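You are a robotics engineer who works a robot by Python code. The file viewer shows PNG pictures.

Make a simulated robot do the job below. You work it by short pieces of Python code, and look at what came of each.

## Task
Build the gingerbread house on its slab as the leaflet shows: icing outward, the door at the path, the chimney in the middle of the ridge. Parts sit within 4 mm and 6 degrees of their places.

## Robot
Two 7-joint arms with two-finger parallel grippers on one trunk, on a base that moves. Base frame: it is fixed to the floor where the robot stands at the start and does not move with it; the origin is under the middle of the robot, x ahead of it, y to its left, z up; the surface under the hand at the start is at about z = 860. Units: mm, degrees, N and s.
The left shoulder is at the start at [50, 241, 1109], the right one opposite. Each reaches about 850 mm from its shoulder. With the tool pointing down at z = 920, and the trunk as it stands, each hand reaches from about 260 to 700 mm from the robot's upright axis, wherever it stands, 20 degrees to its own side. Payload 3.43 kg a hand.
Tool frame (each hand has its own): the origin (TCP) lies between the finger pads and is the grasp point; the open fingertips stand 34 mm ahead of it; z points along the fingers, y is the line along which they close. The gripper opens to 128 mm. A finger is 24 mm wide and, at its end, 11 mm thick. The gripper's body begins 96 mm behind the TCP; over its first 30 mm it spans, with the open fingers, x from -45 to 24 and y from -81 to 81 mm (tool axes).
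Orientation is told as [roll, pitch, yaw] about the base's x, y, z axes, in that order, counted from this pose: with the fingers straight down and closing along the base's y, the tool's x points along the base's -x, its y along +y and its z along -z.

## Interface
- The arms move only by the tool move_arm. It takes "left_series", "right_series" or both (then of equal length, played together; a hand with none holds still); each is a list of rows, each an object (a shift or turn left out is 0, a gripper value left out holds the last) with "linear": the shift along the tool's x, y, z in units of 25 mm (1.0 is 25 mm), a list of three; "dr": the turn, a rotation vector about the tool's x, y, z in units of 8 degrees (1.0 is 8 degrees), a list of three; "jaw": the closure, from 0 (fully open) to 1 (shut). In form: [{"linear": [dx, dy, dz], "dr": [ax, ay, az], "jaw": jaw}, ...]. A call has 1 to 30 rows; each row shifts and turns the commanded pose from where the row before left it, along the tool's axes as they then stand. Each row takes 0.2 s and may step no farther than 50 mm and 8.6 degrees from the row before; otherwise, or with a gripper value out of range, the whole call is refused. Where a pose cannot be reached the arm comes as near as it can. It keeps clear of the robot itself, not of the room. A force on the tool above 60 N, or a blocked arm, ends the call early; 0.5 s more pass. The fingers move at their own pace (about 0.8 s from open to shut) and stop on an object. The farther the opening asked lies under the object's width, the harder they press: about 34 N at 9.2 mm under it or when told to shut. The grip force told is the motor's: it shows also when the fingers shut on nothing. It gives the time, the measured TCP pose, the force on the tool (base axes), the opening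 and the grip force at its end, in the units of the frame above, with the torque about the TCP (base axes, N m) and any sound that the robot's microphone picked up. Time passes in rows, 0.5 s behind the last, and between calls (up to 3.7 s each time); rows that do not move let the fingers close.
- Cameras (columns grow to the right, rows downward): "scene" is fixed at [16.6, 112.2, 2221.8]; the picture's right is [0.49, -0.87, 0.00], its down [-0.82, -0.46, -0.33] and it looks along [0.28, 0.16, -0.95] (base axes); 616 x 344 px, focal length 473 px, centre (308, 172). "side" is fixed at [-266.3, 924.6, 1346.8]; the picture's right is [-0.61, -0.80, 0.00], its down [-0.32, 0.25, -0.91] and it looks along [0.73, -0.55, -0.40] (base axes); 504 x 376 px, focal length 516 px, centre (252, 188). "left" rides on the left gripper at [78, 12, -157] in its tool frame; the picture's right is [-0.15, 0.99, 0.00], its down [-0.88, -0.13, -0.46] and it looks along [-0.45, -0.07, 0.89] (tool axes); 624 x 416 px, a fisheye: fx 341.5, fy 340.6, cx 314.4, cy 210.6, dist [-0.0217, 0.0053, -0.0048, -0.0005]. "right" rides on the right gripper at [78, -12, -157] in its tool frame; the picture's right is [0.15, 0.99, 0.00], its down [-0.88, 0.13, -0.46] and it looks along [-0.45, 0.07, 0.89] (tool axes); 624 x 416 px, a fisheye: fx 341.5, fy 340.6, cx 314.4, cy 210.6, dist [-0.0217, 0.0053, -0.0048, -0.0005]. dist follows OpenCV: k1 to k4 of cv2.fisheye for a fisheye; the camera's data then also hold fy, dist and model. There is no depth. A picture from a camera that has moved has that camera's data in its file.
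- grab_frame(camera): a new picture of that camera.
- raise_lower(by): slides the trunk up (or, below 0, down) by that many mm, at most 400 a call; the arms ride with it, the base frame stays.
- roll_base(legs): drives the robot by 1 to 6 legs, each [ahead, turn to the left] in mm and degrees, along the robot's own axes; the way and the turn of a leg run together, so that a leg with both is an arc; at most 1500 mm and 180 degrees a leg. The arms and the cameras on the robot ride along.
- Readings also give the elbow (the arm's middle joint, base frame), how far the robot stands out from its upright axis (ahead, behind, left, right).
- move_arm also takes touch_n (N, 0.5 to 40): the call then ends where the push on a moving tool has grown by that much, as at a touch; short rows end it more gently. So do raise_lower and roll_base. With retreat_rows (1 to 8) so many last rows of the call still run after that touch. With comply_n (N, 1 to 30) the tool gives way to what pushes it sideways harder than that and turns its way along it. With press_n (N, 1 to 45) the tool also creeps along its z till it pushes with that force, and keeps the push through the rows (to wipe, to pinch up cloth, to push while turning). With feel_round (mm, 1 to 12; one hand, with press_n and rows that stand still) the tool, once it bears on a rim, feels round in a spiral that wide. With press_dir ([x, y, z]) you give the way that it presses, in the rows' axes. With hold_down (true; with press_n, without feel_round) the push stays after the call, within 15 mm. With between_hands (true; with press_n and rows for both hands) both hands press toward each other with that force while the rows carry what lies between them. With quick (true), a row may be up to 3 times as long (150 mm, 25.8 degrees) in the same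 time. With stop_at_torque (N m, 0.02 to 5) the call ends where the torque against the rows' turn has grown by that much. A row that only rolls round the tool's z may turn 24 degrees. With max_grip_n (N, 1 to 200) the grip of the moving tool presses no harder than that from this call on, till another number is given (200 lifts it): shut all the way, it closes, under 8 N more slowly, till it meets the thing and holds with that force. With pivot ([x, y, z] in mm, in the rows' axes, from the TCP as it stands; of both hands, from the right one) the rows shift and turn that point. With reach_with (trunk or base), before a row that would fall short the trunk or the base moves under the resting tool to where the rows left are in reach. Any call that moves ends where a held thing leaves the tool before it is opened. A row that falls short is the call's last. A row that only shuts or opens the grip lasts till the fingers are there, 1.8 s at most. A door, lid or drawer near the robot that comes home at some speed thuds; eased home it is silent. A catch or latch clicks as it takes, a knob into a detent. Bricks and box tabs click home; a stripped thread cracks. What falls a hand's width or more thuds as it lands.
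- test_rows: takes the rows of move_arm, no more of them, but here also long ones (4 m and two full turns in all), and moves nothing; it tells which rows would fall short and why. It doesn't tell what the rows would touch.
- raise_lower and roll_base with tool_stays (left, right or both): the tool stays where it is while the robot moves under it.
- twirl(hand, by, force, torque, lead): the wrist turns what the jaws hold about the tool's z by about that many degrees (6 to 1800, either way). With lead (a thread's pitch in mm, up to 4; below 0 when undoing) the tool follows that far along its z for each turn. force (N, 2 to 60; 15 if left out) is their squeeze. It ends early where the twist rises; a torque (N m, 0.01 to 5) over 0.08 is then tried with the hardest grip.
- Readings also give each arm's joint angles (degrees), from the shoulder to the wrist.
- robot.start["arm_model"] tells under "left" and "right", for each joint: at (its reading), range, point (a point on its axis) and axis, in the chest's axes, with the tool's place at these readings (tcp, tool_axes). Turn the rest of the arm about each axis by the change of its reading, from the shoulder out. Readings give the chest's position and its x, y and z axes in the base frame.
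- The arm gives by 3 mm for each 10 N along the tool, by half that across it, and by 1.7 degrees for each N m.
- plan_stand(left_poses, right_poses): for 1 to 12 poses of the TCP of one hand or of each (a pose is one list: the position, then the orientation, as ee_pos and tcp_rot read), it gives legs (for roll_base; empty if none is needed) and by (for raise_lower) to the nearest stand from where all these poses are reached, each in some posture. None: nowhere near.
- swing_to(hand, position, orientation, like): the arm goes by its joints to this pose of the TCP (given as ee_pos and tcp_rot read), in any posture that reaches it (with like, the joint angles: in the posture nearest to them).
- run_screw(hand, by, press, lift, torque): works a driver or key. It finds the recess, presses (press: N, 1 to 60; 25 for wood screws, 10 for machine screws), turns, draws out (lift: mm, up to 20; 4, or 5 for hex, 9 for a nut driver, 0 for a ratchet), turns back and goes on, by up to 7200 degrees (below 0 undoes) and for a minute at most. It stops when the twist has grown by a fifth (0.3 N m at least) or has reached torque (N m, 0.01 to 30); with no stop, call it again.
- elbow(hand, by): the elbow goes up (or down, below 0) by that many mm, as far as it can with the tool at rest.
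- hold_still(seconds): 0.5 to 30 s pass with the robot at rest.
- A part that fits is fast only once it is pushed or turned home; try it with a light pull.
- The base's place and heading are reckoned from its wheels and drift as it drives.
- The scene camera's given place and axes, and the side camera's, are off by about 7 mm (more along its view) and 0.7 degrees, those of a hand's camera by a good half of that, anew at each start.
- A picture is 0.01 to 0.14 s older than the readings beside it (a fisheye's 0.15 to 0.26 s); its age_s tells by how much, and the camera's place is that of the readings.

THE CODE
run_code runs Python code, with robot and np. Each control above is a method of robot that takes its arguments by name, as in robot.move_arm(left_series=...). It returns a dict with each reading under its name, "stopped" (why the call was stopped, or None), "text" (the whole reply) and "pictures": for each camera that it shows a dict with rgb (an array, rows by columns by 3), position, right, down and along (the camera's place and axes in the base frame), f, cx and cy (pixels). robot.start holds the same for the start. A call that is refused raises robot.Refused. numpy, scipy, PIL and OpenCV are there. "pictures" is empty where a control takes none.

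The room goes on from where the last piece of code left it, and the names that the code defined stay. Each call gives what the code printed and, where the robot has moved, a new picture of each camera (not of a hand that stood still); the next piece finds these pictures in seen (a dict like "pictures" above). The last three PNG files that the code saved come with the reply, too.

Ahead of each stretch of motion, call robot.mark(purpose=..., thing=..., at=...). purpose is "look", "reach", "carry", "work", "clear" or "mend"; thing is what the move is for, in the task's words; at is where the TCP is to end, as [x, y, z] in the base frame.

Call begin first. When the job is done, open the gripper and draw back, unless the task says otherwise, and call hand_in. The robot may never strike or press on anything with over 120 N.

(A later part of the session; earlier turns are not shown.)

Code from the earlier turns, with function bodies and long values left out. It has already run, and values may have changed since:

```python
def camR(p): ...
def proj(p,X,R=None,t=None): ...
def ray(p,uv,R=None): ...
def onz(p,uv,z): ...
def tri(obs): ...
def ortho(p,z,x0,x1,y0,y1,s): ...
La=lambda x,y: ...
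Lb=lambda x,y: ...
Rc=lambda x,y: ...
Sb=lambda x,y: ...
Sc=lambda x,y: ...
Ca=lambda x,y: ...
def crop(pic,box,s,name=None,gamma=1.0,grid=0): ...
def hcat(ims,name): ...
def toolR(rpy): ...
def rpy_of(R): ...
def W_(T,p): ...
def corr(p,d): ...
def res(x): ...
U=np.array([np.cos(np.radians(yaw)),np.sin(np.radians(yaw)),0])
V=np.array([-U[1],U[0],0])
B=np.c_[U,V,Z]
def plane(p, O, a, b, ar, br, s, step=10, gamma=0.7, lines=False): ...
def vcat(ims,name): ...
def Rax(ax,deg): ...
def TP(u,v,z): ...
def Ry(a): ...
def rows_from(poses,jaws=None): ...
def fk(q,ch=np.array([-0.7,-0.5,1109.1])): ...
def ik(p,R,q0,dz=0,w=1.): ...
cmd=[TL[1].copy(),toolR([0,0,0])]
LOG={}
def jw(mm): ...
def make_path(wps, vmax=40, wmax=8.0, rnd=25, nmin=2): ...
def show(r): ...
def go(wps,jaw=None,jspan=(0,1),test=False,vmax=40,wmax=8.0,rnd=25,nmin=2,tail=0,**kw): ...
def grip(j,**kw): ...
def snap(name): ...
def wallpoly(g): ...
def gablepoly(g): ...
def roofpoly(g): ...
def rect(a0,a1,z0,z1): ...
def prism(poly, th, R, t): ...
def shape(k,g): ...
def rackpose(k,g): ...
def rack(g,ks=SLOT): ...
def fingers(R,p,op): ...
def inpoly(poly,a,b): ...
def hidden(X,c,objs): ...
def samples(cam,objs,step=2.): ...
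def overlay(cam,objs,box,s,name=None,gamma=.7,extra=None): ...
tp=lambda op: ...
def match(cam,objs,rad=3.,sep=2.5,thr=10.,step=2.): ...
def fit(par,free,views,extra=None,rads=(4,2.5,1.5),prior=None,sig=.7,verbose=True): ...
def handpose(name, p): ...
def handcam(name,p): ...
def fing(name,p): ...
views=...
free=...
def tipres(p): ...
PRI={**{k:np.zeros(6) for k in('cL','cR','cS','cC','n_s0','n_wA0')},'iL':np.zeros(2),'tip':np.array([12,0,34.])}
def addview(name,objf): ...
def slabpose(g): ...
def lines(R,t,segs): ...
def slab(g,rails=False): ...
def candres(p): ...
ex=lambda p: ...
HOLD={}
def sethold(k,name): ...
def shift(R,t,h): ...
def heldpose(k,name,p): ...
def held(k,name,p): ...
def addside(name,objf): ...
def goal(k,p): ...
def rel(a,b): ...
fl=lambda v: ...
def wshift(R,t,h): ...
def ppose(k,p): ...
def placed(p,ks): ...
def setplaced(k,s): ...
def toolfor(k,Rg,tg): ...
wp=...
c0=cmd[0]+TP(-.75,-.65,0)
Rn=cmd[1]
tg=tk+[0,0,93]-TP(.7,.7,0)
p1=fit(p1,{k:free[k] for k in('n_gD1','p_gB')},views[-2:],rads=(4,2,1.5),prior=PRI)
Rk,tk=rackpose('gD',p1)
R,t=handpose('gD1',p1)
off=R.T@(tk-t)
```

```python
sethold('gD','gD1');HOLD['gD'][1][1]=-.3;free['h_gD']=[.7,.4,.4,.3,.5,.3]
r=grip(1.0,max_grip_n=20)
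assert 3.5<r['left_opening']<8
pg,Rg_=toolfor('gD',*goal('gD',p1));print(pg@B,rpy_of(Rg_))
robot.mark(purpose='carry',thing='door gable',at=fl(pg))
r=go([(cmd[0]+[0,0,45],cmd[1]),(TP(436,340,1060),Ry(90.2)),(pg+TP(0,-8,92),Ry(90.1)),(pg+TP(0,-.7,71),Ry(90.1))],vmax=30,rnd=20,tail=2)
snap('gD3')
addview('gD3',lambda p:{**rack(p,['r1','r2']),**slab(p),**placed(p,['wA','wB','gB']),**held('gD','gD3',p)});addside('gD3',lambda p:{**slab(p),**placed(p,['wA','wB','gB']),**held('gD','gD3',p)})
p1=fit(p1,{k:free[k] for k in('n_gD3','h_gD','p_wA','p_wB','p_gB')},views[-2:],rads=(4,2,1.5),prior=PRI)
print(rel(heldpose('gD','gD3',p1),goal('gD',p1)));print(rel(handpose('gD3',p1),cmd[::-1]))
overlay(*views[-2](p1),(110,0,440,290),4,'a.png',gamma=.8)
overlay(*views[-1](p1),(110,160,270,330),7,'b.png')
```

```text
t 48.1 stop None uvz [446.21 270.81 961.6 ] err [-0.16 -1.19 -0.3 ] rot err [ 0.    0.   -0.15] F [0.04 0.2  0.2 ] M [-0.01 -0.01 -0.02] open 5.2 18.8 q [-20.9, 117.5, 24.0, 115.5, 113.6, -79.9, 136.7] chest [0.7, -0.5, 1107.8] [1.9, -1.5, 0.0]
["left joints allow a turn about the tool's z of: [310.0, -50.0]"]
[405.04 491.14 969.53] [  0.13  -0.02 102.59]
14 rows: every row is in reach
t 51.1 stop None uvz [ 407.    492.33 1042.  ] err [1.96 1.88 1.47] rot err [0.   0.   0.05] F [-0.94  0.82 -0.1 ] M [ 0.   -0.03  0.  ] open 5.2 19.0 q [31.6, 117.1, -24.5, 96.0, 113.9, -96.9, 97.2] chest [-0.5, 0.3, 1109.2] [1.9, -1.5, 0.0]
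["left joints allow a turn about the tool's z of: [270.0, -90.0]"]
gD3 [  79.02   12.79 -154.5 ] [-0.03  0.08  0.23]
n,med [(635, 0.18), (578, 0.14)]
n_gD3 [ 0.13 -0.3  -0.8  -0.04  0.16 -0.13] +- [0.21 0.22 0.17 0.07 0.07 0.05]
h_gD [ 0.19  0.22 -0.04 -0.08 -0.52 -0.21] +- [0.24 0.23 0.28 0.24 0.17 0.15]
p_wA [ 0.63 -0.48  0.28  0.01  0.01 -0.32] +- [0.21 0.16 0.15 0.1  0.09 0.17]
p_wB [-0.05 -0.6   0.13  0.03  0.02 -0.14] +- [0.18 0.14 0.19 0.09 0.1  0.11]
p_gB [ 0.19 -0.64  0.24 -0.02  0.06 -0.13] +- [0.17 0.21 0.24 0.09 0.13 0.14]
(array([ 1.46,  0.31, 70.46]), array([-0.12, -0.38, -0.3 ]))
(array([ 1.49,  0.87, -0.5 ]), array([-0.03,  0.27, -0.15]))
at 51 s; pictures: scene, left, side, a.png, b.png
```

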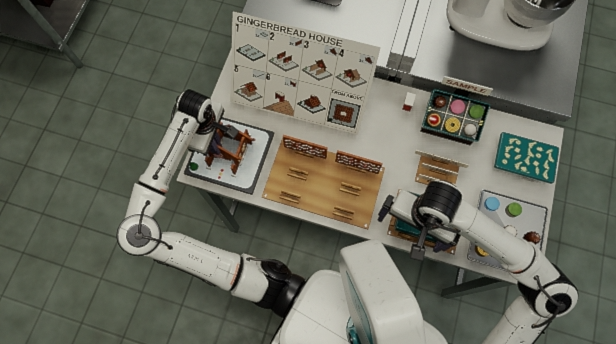

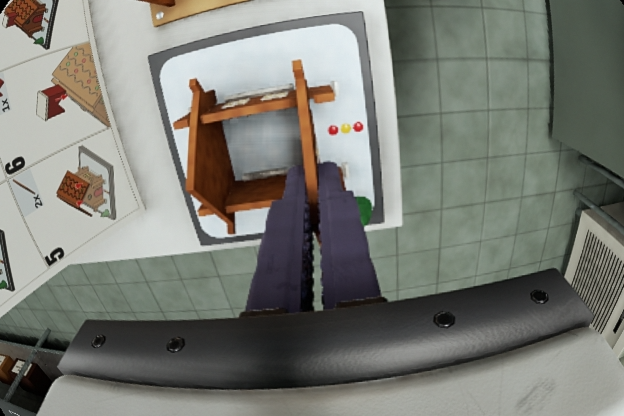

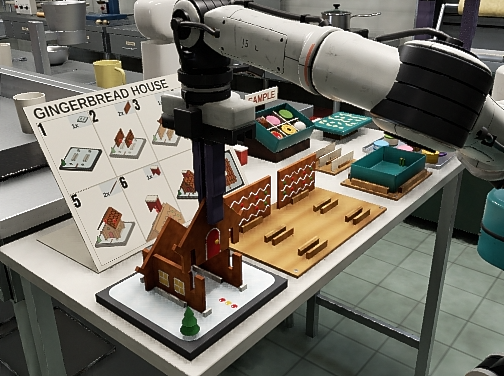

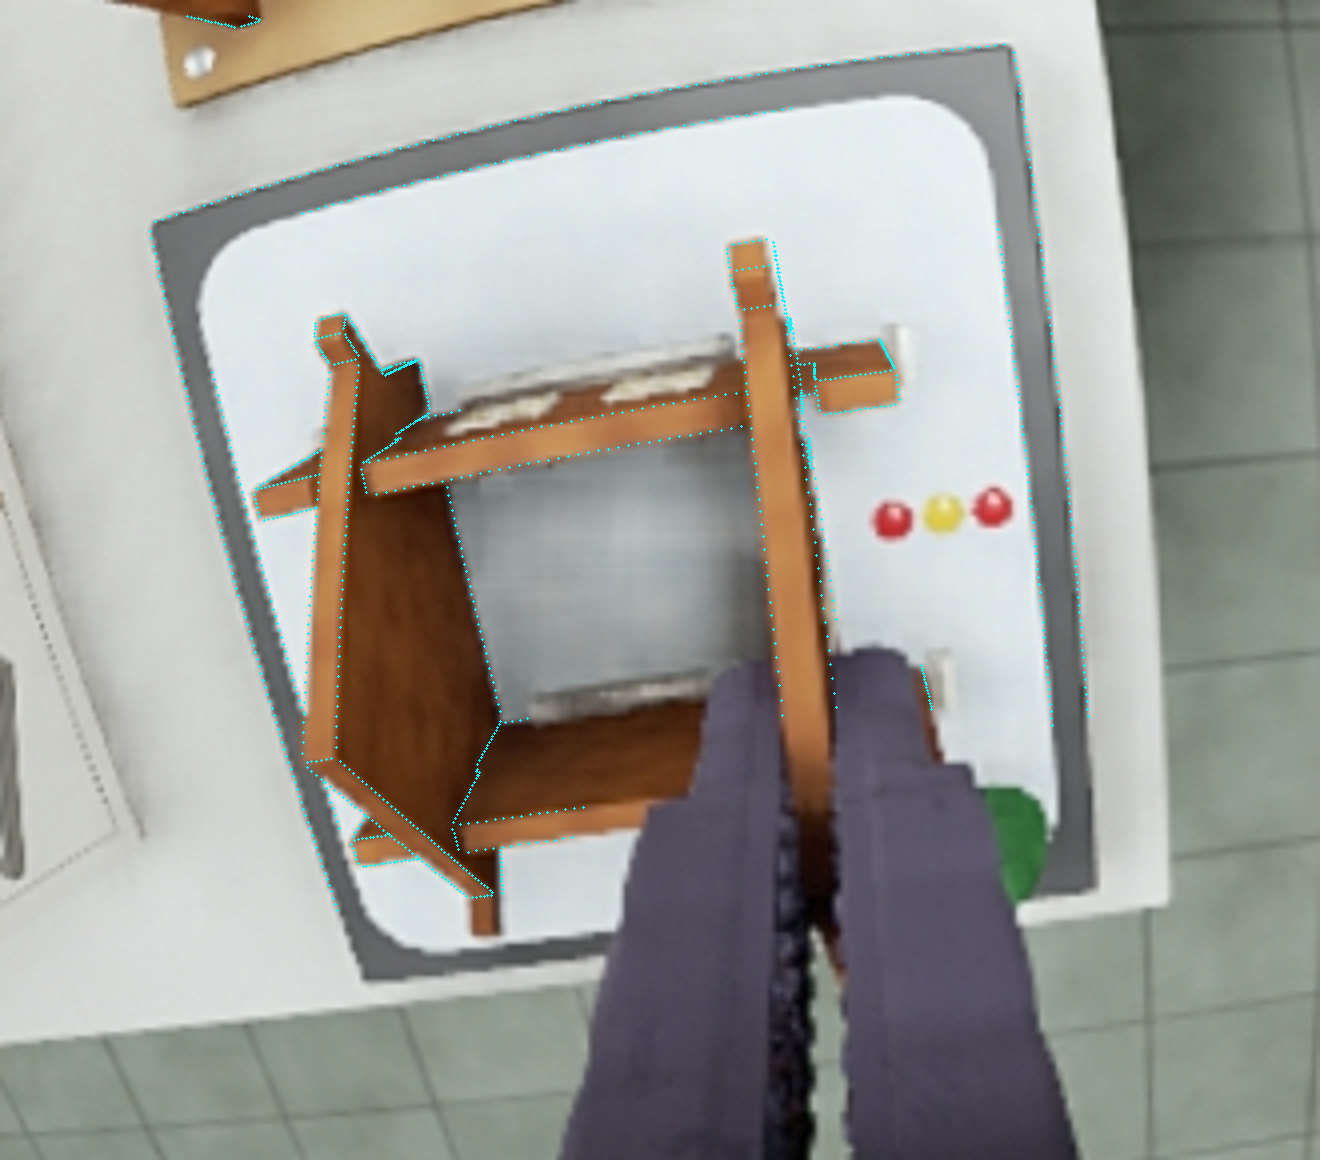

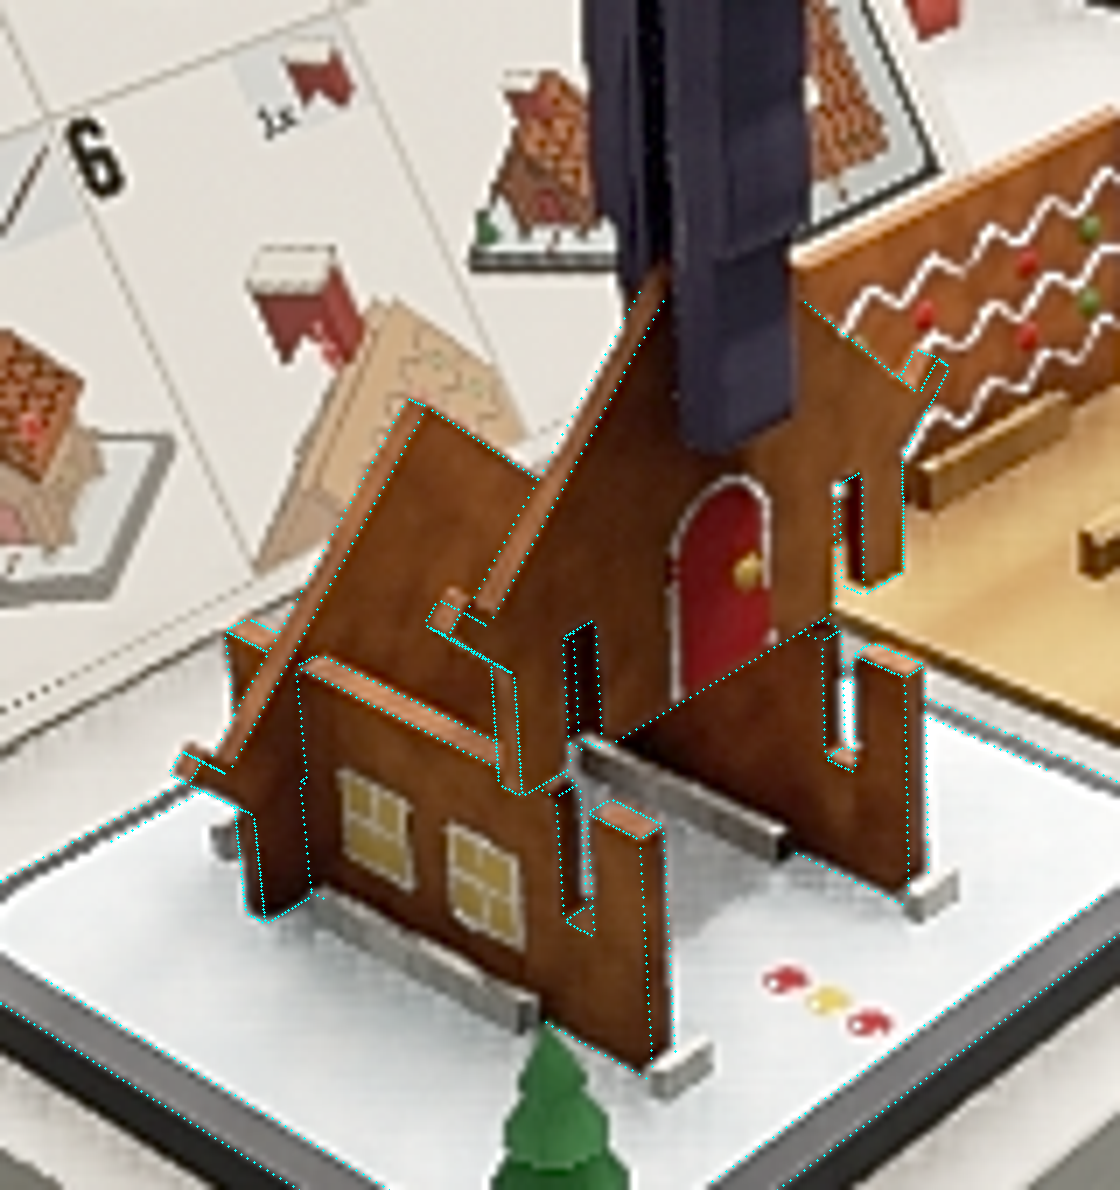

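```python
c0=cmd[0]+TP(-.3,0,0);Rn=cmd[1]
r=go([(c0-[0,0,8],Rn),(c0-[0,0,75],Rn)],vmax=5,rnd=1,touch_n=4)
snap('gD4')
addview('gD4',lambda p:{**rack(p,['r1','r2']),**slab(p),**placed(p,['wA','wB','gB']),**held('gD','gD4',p)});addside('gD4',lambda p:{**slab(p),**placed(p,['wA','wB','gB']),**held('gD','gD4',p)})
p1=fit(p1,{k:free[k] for k in('n_gD4','p_wA','p_wB','p_gB')},views[-2:],rads=(4,2,1.5),prior=PRI)
print(rel(heldpose('gD','gD4',p1),goal('gD',p1)));print(rel(handpose('gD4',p1),(Rn,c0)))
crop(LOG['gD4']['side'],(110,170,270,330),7,'b.png',gamma=.7)
```

```text
17 rows: every row is in reach
t 55.0 stop stopped in row 17 (left hand): the force on the tool changed by as much as was asked; the commanded pose now lies on the row's line, as far along as the tool got uvz [403.88 490.25 971.  ] err [-0.86 -0.19  5.47] rot err [ 0.   -0.1   0.05] F [-0.22 -0.05  1.7 ] M [-0.01 -0.02  0.03] open 5.2 19.0 q [35.5, 115.9, -37.8, 102.1, 110.5, -86.3, 98.4] chest [-0.6, 0.2, 1109.2] [1.9, -1.5, 0.0]
["left joints allow a turn about the tool's z of: [270.0, -100.0]", "stopped in row 17 (left hand): the force on the tool changed by as much as was asked; the commanded pose now lies on the row's line, as far along as the tool got"]
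gD4 [  78.06    9.94 -156.62] [-0.02  0.12  0.28]
n,med [(471, 0.17), (570, 0.13)]
n_gD4 [ 0.59 -0.04 -0.3  -0.    0.15 -0.1 ] +- [0.14 0.15 0.14 0.08 0.07 0.05]
p_wA [ 0.85 -0.87  0.12  0.02 -0.   -0.1 ] +- [0.41 0.27 0.19 0.1  0.1  0.22]
p_wB [-0.2  -0.51  0.07  0.01  0.   -0.32] +- [0.15 0.13 0.19 0.09 0.1  0.09]
p_gB [ 0.2  -0.72  0.37  0.    0.01 -0.09] +- [0.17 0.19 0.23 0.09 0.12 0.14]
(array([ 0.28, -0.95,  1.02]), array([-0.09, -0.46, -0.28]))
(array([  0.48,  -0.45, -69.95]), array([ 0.  ,  0.19, -0.13]))
at 55 s; pictures: scene, left, side, b.png
```

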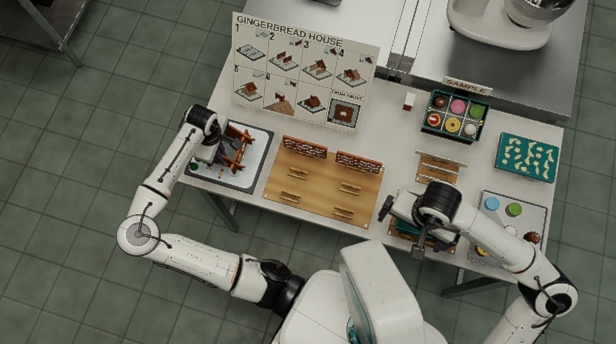

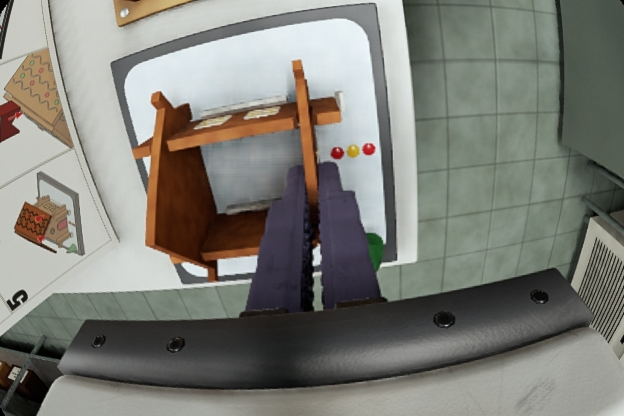

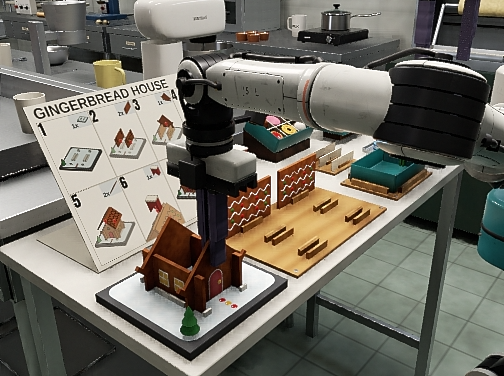

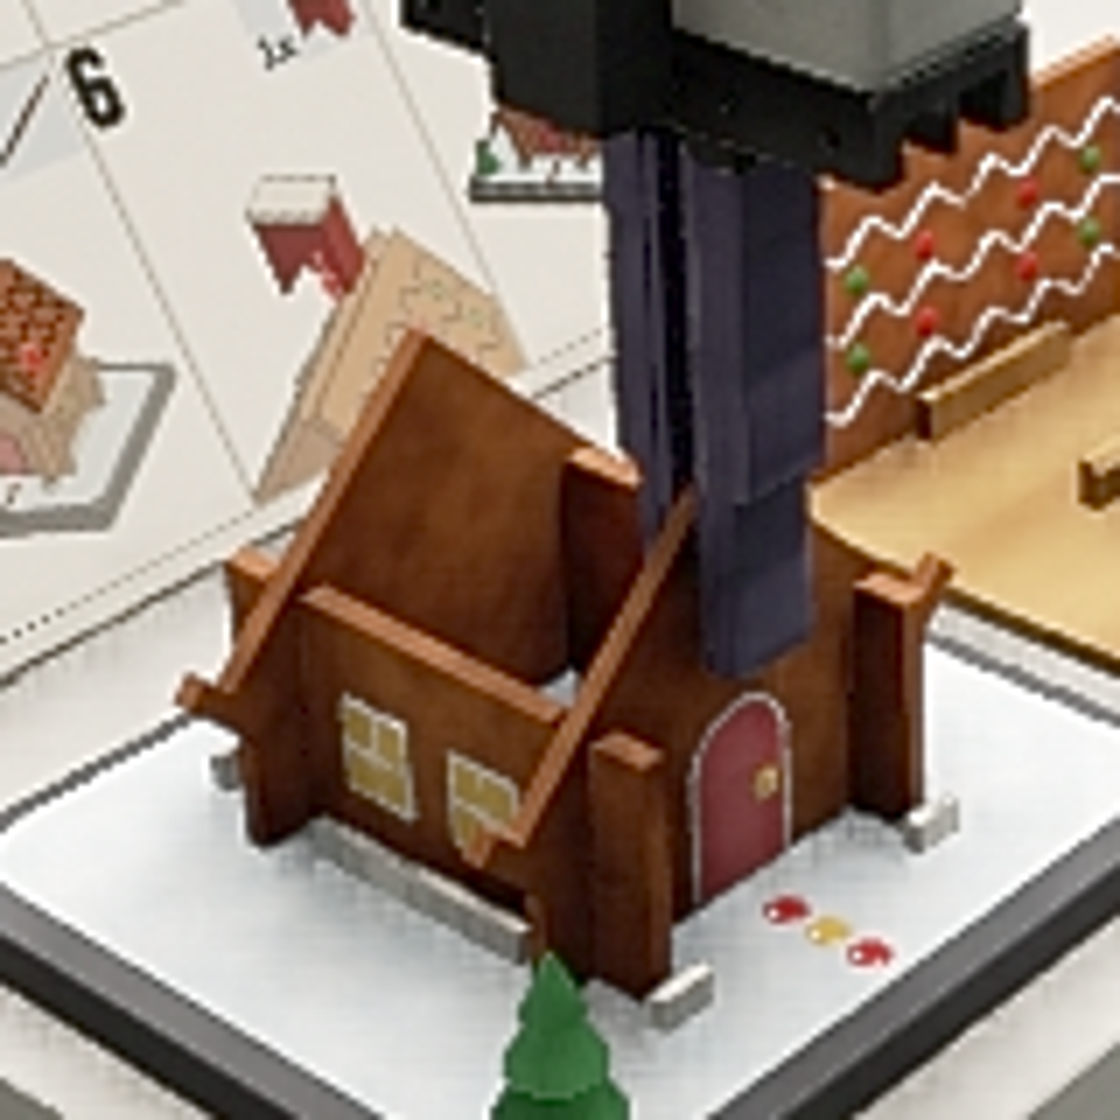

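```python
cmd[0]=np.array([c0[0],c0[1],970.8])
robot.mark(purpose='clear',thing='door gable',at=fl(cmd[0]+[0,0,60]))
grip(jw(24))
Rk,tk=rackpose('r1',p1);tg=tk+[0,0,89]-TP(.7,-.5,0);print(tg@B)
robot.mark(purpose='reach',thing='first roof panel',at=fl(tg))
r=go([(cmd[0]+[0,0,70],cmd[1]),(tg+[0,0,66],Ry(90.3)),(tg,Ry(90.3))],jaw=jw(36),jspan=(.2,.6),vmax=30,wmax=7,rnd=20,tail=2)
snap('r11')
H4=['wA','wB','gB','gD']
addview('r11',lambda p:rack(p,['r1','r2']));setplaced('gD',[1,1,.3,.1,1,.5]);addside('r11',lambda p:{**slab(p),**placed(p,H4)})
p1=fit(p1,{k:free[k] for k in('n_r11','p_gD')},views[-2:],rads=(4,2,1.5),prior=PRI)
Rk,tk=rackpose('r1',p1);R,t=handpose('r11',p1);off=R.T@(tk-t);print(off,rel((R,t),cmd[::-1]))
```

```text
t 55.8 stop None uvz [403.78 490.28 971.  ] err [-0.96 -0.17  0.2 ] rot err [ 0.   -0.1   0.05] F [ 0.88 -0.2   0.8 ] M [-0.01  0.03  0.01] open 23.9 0.0 q [35.5, 115.9, -37.8, 102.1, 110.5, -86.3, 98.4] chest [-0.5, 0.3, 1109.2] [1.9, -1.5, 0.0]
["left joints allow a turn about the tool's z of: [270.0, -100.0]"]
[521.3  273.55 957.9 ]
17 rows: every row is in reach
t 59.3 stop None uvz [520.52 273.74 958.7 ] err [-0.78  0.19  0.8 ] rot err [ 0.2   0.2  -0.15] F [ 0.63  0.06 -0.6 ] M [-0.   -0.01  0.  ] open 35.9 0.1 q [-31.0, 132.0, 21.0, 97.6, 124.4, -71.2, 123.5] chest [-0.6, 0.3, 1109.3] [1.9, -1.5, 0.0]
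["left joints allow a turn about the tool's z of: [300.0, -60.0]"]
r11 [  76.2    10.26 -156.43] [0.02 0.01 0.26]
n,med [(128, 0.26), (604, 0.11)]
n_r11 [ 0.07 -0.27  0.22 -0.03  0.   -0.05] +- [0.11 0.13 0.57 0.1  0.08 0.07]
p_gD [ 0.79 -1.48  0.25  0.02  0.04  0.15] +- [0.38 0.4  0.27 0.1  0.27 0.27]
[ 1.28 -1.11 89.78] (array([0.05, 0.54, 0.79]), array([ 0.15,  0.29, -0.29]))
at 59 s; pictures: scene, left, side
```

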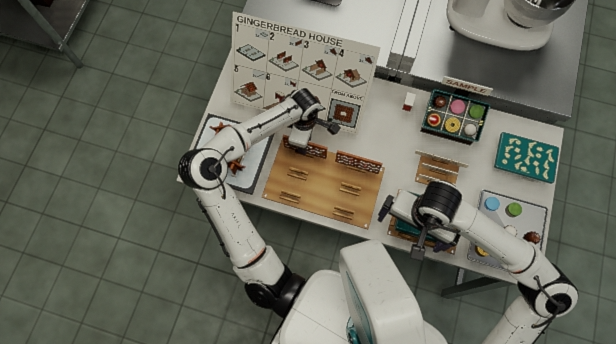

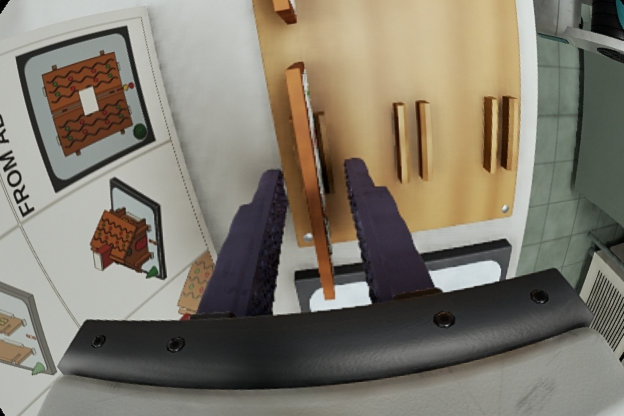

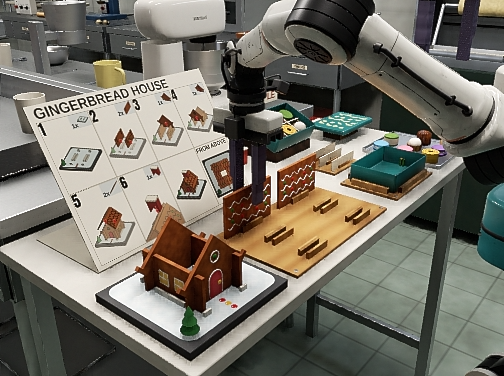

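```python
sethold('r1','r11');HOLD['r1'][1][1]=-.4;free['h_r1']=[.7,.4,.8,.3,.5,.3]
r=grip(1.0,max_grip_n=20)
def rgoal(k,p):
    R,t=goal(k,p);return R,t+V*(p['p_gB'][1]+p['p_gD'][1])/2
pg,Rg_=toolfor('r1',*rgoal('r1',p1));print(pg@B,B.T@Rg_)
wp=[(cmd[0]+[0,0,45],cmd[1]),(TP(512,295,1060),Ry(78)),(TP(465,400,1075),Rax(U,34)@Ry(22)),(pg+TP(0,-5,58),Rg_),(pg+[0,0,13],Rg_)]
ps=go(wp,vmax=30,wmax=7,rnd=18,tail=2,test=True)
def surf(o,step=3):
    return np.concatenate([np.linspace(o['V'][i],o['V'][j],max(2,int(np.linalg.norm(o['V'][i]-o['V'][j])/step)+1)) for i,j in o['E']])
def sdist(X,o):
    x=(X-o['t'])@o['R'];pl=o['poly'];d=np.full(len(x),1e9)
    for i in range(len(pl)):
        a,b=pl[i],pl[(i+1)%len(pl)];e=b-a;s=np.clip((x[:,1:]-a)@e/(e@e),0,1);d=np.minimum(d,np.linalg.norm(x[:,1:]-a-s[:,None]*e,axis=1))
    d=np.where(inpoly(pl,x[:,1],x[:,2]),-d,d);dx=abs(x[:,0])-o['th']/2
    return np.minimum(np.maximum(d,dx),0)+np.hypot(np.maximum(d,0),np.maximum(dx,0))
def gap(A,Bb,step=2):
    return min((round(float(min(sdist(surf(a,step),b).min(),sdist(surf(b,step),a).min())),1),ka,kb) for ka,a in A.items() for kb,b in Bb.items())
def realfing(R,p,op):
    o={};Rf=R@np.array([[0,1,0],[-1,0,0],[0,0,1.]]).T
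    for s in(-1,1):
        o['f%d'%s]=prism(rect(-12,12,-3,34),11,Rf,p+R[:,1]*s*(op/2+5.5));o['g%d'%s]=prism(rect(-12.5,12.5,-96,-1),20,Rf,p+R[:,1]*s*(op/2+10))
    o['body']=prism(rect(-45,30,-170,-96),170,Rf,p);o['cam']=prism(rect(30,110,-200,-140),70,Rf,p);return o
def heldat(k,p,R):
    Rh,th=shift(*HOLD[k],p1['h_'+k]);return {k:prism(*shape(k,p1),R@Rh,p+R@th)}
for p,R in ps: print((p@B).round(0),gap({**heldat('r1',p,R),**realfing(R,p,6)},{**placed(p1,H4),'r2':rack(p1)['r2']},4))
```

```text
t 61.7 stop None uvz [520.69 273.6  958.7 ] err [-0.61  0.05  0.8 ] rot err [ 0.2   0.1  -0.15] F [-0.71 -0.87 -0.1 ] M [-0.01 -0.01 -0.02] open 5.5 20.6 q [-31.0, 132.0, 21.0, 97.6, 124.4, -71.2, 123.5] chest [-0.5, 0.3, 1109.2] [1.9, -1.5, 0.0]
["left joints allow a turn about the tool's z of: [300.0, -60.0]"]
[451.19 494.57 985.33] [[-1.    0.    0.  ]
 [ 0.    0.7   0.71]
 [ 0.    0.71 -0.7 ]]
22 rows: every row is in reach
[521. 274. 958.] (28.1, 'r1', 'r2')
[521. 274. 970.] (28.1, 'r1', 'r2')
[521. 274. 993.] (28.4, 'r1', 'r2')
[ 518.  280. 1021.] (34.7, 'r1', 'r2')
[ 514.  290. 1046.] (46.2, 'r1', 'r2')
[ 510.  299. 1057.] (63.4, 'r1', 'r2')
[ 504.  312. 1062.] (69.0, 'r1', 'gB')
[ 499.  323. 1064.] (66.3, 'r1', 'gB')
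[ 495.  334. 1066.] (64.6, 'r1', 'wB')
[ 490.  345. 1067.] (61.1, 'r1', 'gB')
[ 485.  356. 1069.] (57.0, 'r1', 'gB')
[ 480.  367. 1070.] (53.0, 'r1', 'gB')
[ 475.  378. 1072.] (48.5, 'r1', 'gB')
[ 469.  391. 1073.] (42.1, 'r1', 'gB')
[ 465.  406. 1072.] (32.2, 'r1', 'gB')
[ 461.  425. 1066.] (17.1, 'r1', 'gB')
[ 457.  449. 1058.] (1.8, 'r1', 'gD')
[ 454.  474. 1049.] (23.7, 'r1', 'gD')
[ 451.  490. 1032.] (29.5, 'r1', 'gB')
[ 451.  493. 1010.] (15.9, 'r1', 'gB')
[451. 495. 998.] (8.7, 'r1', 'gB')
at 62 s; pictures: scene, left, side
```

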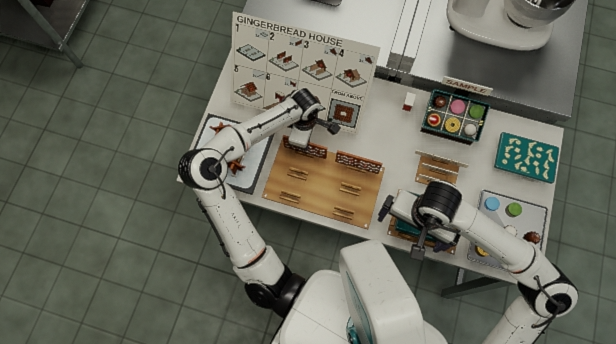

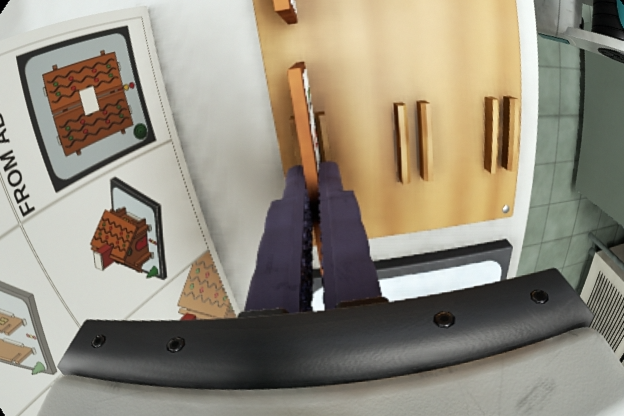

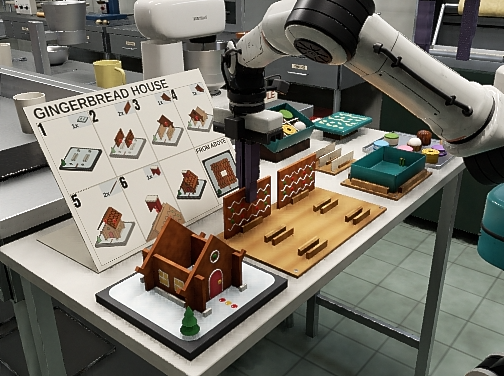

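```python
wp=[(cmd[0]+[0,0,45],cmd[1]),(TP(512,295,1060),Ry(78)),(TP(465,395,1082),Rax(U,36)@Ry(18)),(pg+TP(0,-22,88),Rg_),(pg+[0,0,13],Rg_)]
ps=make_path(wp,30,7,18)
gs_=[gap({**heldat('r1',p,R),**realfing(R,p,6)},{**placed(p1,H4),'r2':rack(p1)['r2']},4)[0] for p,R in ps];print(gs_)
assert min(gs_[:-2])>17
r=go(wp,vmax=30,wmax=7,rnd=18,tail=2)
snap('r13')
addview('r13',lambda p:{**slab(p),**placed(p,H4),**held('r1','r13',p)});addside('r13',lambda p:{**slab(p),**placed(p,H4),**held('r1','r13',p)})
free['n_r13']=[1,1,1,.2,.2,.2]
p1=fit(p1,{k:free[k] for k in('n_r13','h_r1','p_gD','p_gB')},views[-2:],rads=(4,2,1.5),prior=PRI)
print(rel(heldpose('r1','r13',p1),rgoal('r1',p1)));print(rel(handpose('r13',p1),cmd[::-1]))
overlay(*views[-2](p1),(150,0,480,290),4,'a.png',gamma=.8)
overlay(*views[-1](p1),(110,160,270,330),7,'b.png')
```

```text
[28.1, 28.1, 28.4, 34.8, 46.3, 62.9, 70.8, 68.7, 68.6, 66.3, 63.2, 60.4, 57.1, 53.4, 46.3, 37.9, 21.2, 32.5, 39.2, 25.5, 14.3, 8.7]
23 rows: every row is in reach
t 66.4 stop None uvz [451.63 495.81 999.9 ] err [0.44 1.24 1.57] rot err [0.11 0.13 0.03] F [ 0.28  0.35 -1.4 ] M [ 0.01 -0.01  0.03] open 5.5 20.8 q [-10.7, 124.1, -1.1, 113.1, 80.9, -94.1, 39.3] chest [-0.5, 0.4, 1109.3] [1.9, -1.5, 0.0]
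["left joints allow a turn about the tool's z of: [210.0, -140.0]"]
r13 [  76.75    9.92 -155.33] [-0.03  0.24 -0.01]
n,med [(447, 0.19), (530, 0.13)]
n_r13 [-0.34  0.97 -1.05  0.12 -0.07 -0.13] +- [0.19 0.12 0.19 0.06 0.09 0.05]
h_r1 [-0.51 -0.06 -0.05 -0.04 -0.04  0.08] +- [0.15 0.15 0.24 0.14 0.11 0.12]
p_gD [ 0.34 -1.33  0.15 -0.02 -0.09  0.01] +- [0.13 0.18 0.18 0.09 0.14 0.12]
p_gB [-0.32 -0.53  0.01  0.    0.27  0.03] +- [0.71 0.55 0.29 0.1  0.84 0.47]
(array([ 0.55,  2.95, 13.3 ]), array([ 0.32, -0.03,  0.03]))
(array([ 0.56,  2.33, -0.42]), array([ 0.36, -0.  , -0.05]))
at 66 s; pictures: scene, left, side, a.png, b.png
```

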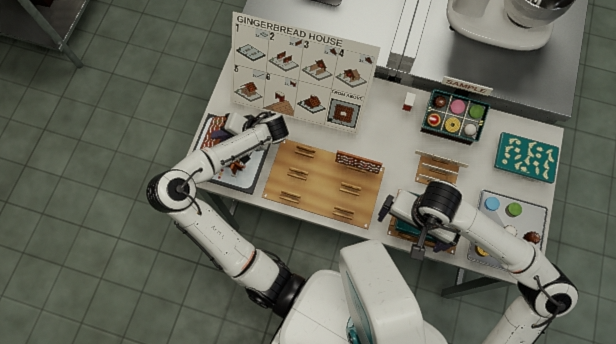

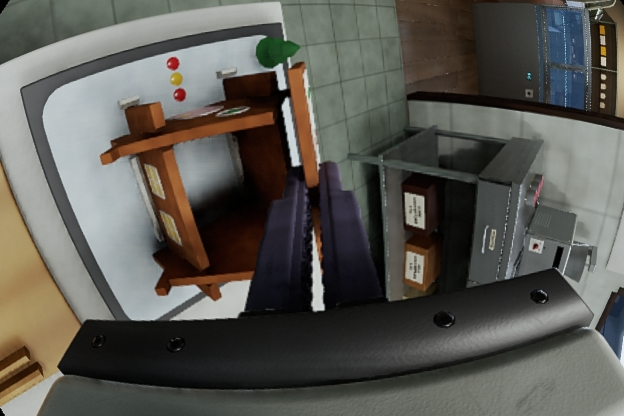

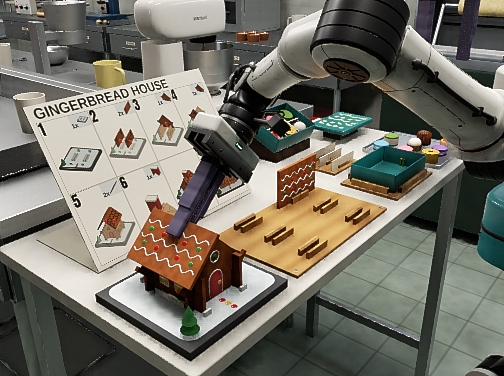

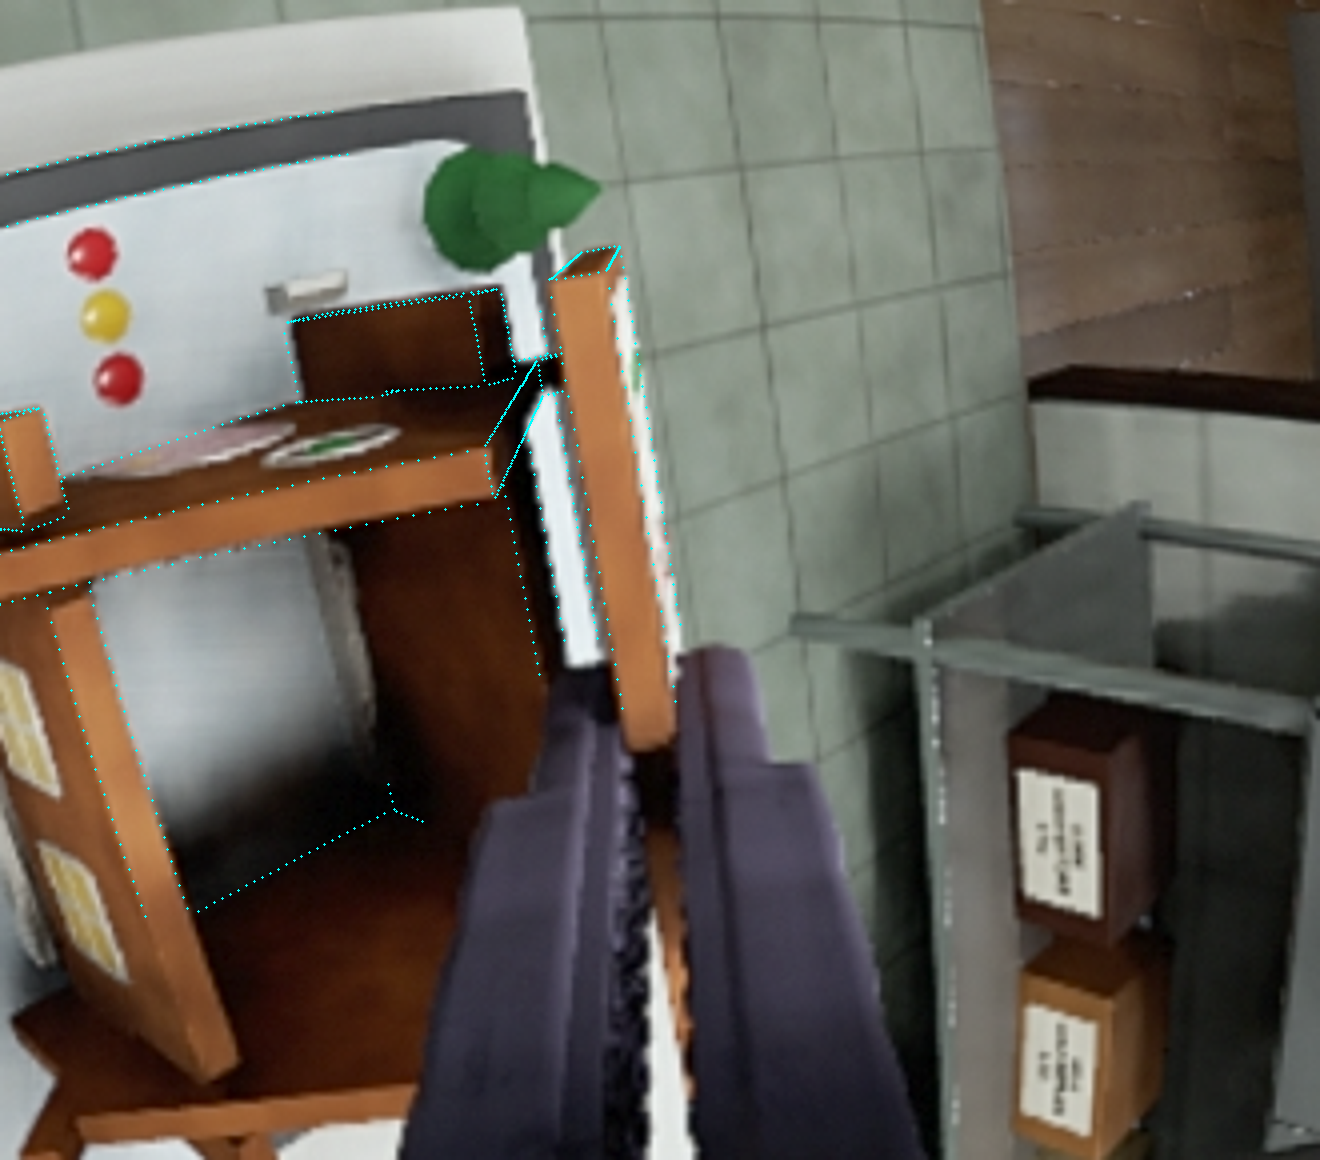

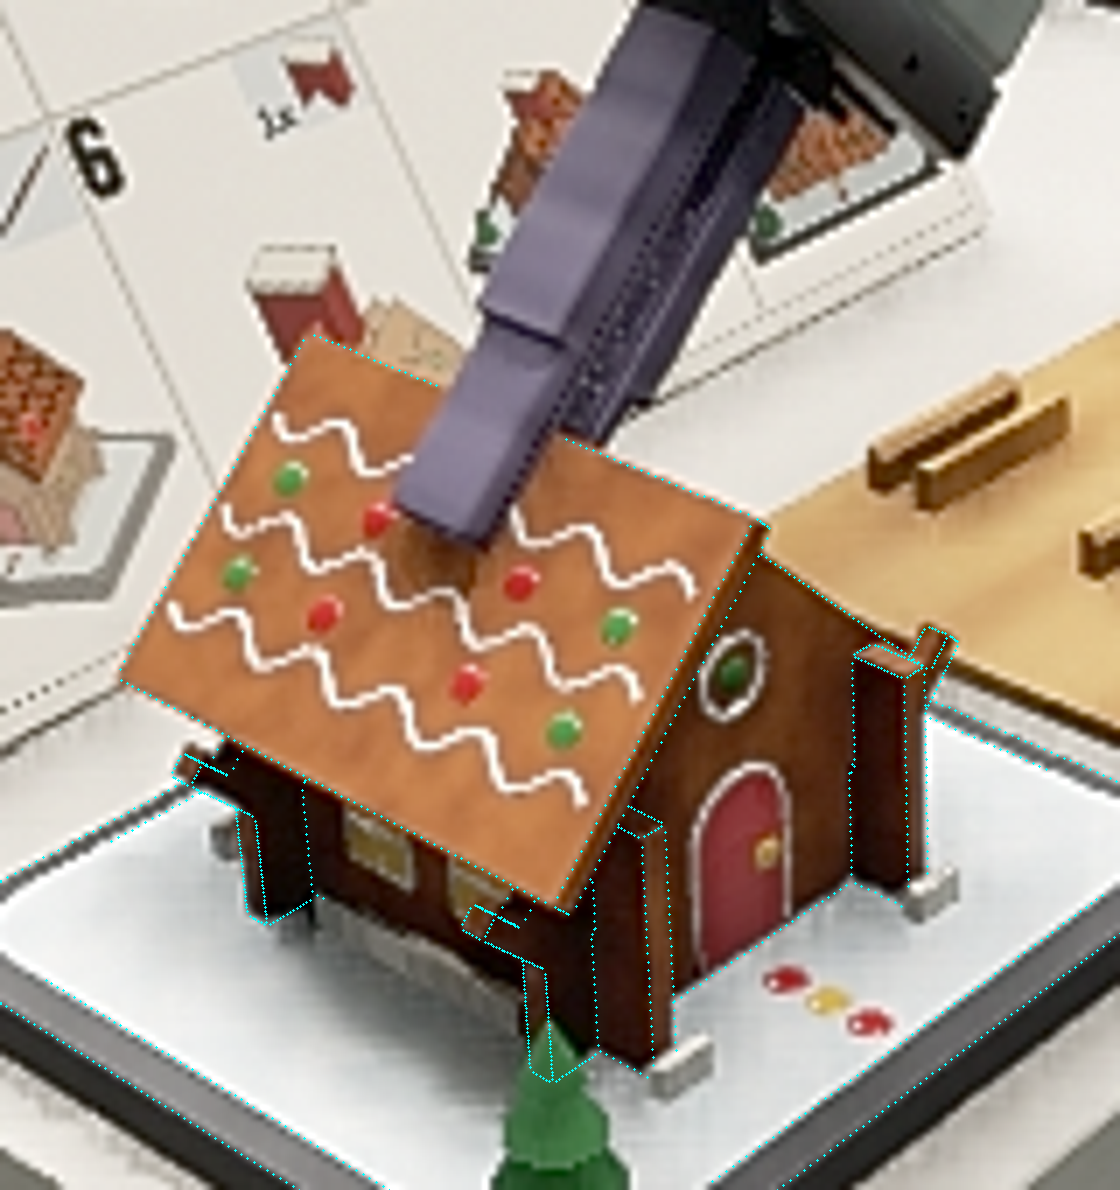

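```python
robot.mark(purpose='carry',thing='first roof panel',at=fl(pg))
c0=cmd[0]+TP(-.3,-2.1,0);Rn=cmd[1]
r=go([(c0-[0,0,6],Rn),(c0-[0,0,16.5],Rn)],vmax=2.2,rnd=1,touch_n=3)
snap('r14')
addview('r14',lambda p:{**slab(p),**placed(p,H4),**held('r1','r14',p)});addside('r14',lambda p:{**slab(p),**placed(p,H4),**held('r1','r14',p)})
free['n_r14']=[1,1,1,.2,.2,.2]
p1=fit(p1,{k:free[k] for k in('n_r14','h_r1','p_gD','p_gB')},views[-2:],rads=(4,2,1.5),prior=PRI)
print(rel(heldpose('r1','r14',p1),rgoal('r1',p1)));print(rel(handpose('r14',p1),(Rn,c0)))
crop(LOG['r14']['pic'],(220,30,380,220),6,'a.png',gamma=.6)
crop(LOG['r14']['side'],(110,170,270,330),7,'b.png',gamma=.6)
```

```text
10 rows: every row is in reach
t 68.5 stop stopped in row 8 (left hand): the force on the tool changed by as much as was asked; the commanded pose now lies on the row's line, as far along as the tool got uvz [451.43 494.01 989.6 ] err [0.54 1.54 7.77] rot err [0.11 0.13 0.13] F [ 0.17 -1.06  0.3 ] M [0.   0.05 0.01] open 5.5 20.1 q [-12.5, 123.8, -0.5, 113.7, 80.5, -93.6, 41.0] chest [-0.5, 0.2, 1109.2] [1.9, -1.5, 0.0]
["left joints allow a turn about the tool's z of: [210.0, -130.0]", "stopped in row 8 (left hand): the force on the tool changed by as much as was asked; the commanded pose now lies on the row's line, as far along as the tool got"]
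r14 [  76.51   10.08 -157.16] [-0.1   0.19  0.02]
n,med [(378, 0.23), (511, 0.1)]
n_r14 [-0.46  0.16 -1.18  0.13 -0.09 -0.21] +- [0.19 0.19 0.35 0.1  0.1  0.06]
h_r1 [-0.57 -0.33  0.37  0.05  0.05  0.15] +- [0.15 0.17 0.39 0.16 0.11 0.13]
p_gD [ 0.25 -0.72  0.32 -0.    0.01  0.15] +- [0.15 0.21 0.21 0.1  0.15 0.13]
p_gB [-0.33 -0.38 -0.    0.    0.31  0.04] +- [0.71 0.53 0.29 0.1  0.87 0.47]
(array([ 0.22, -0.99,  3.86]), array([ 0.4 , -0.17,  0.01]))
(array([  0.75,   1.14, -10.18]), array([ 0.35, -0.03, -0.06]))
at 69 s; pictures: scene, left, side, a.png, b.png
```

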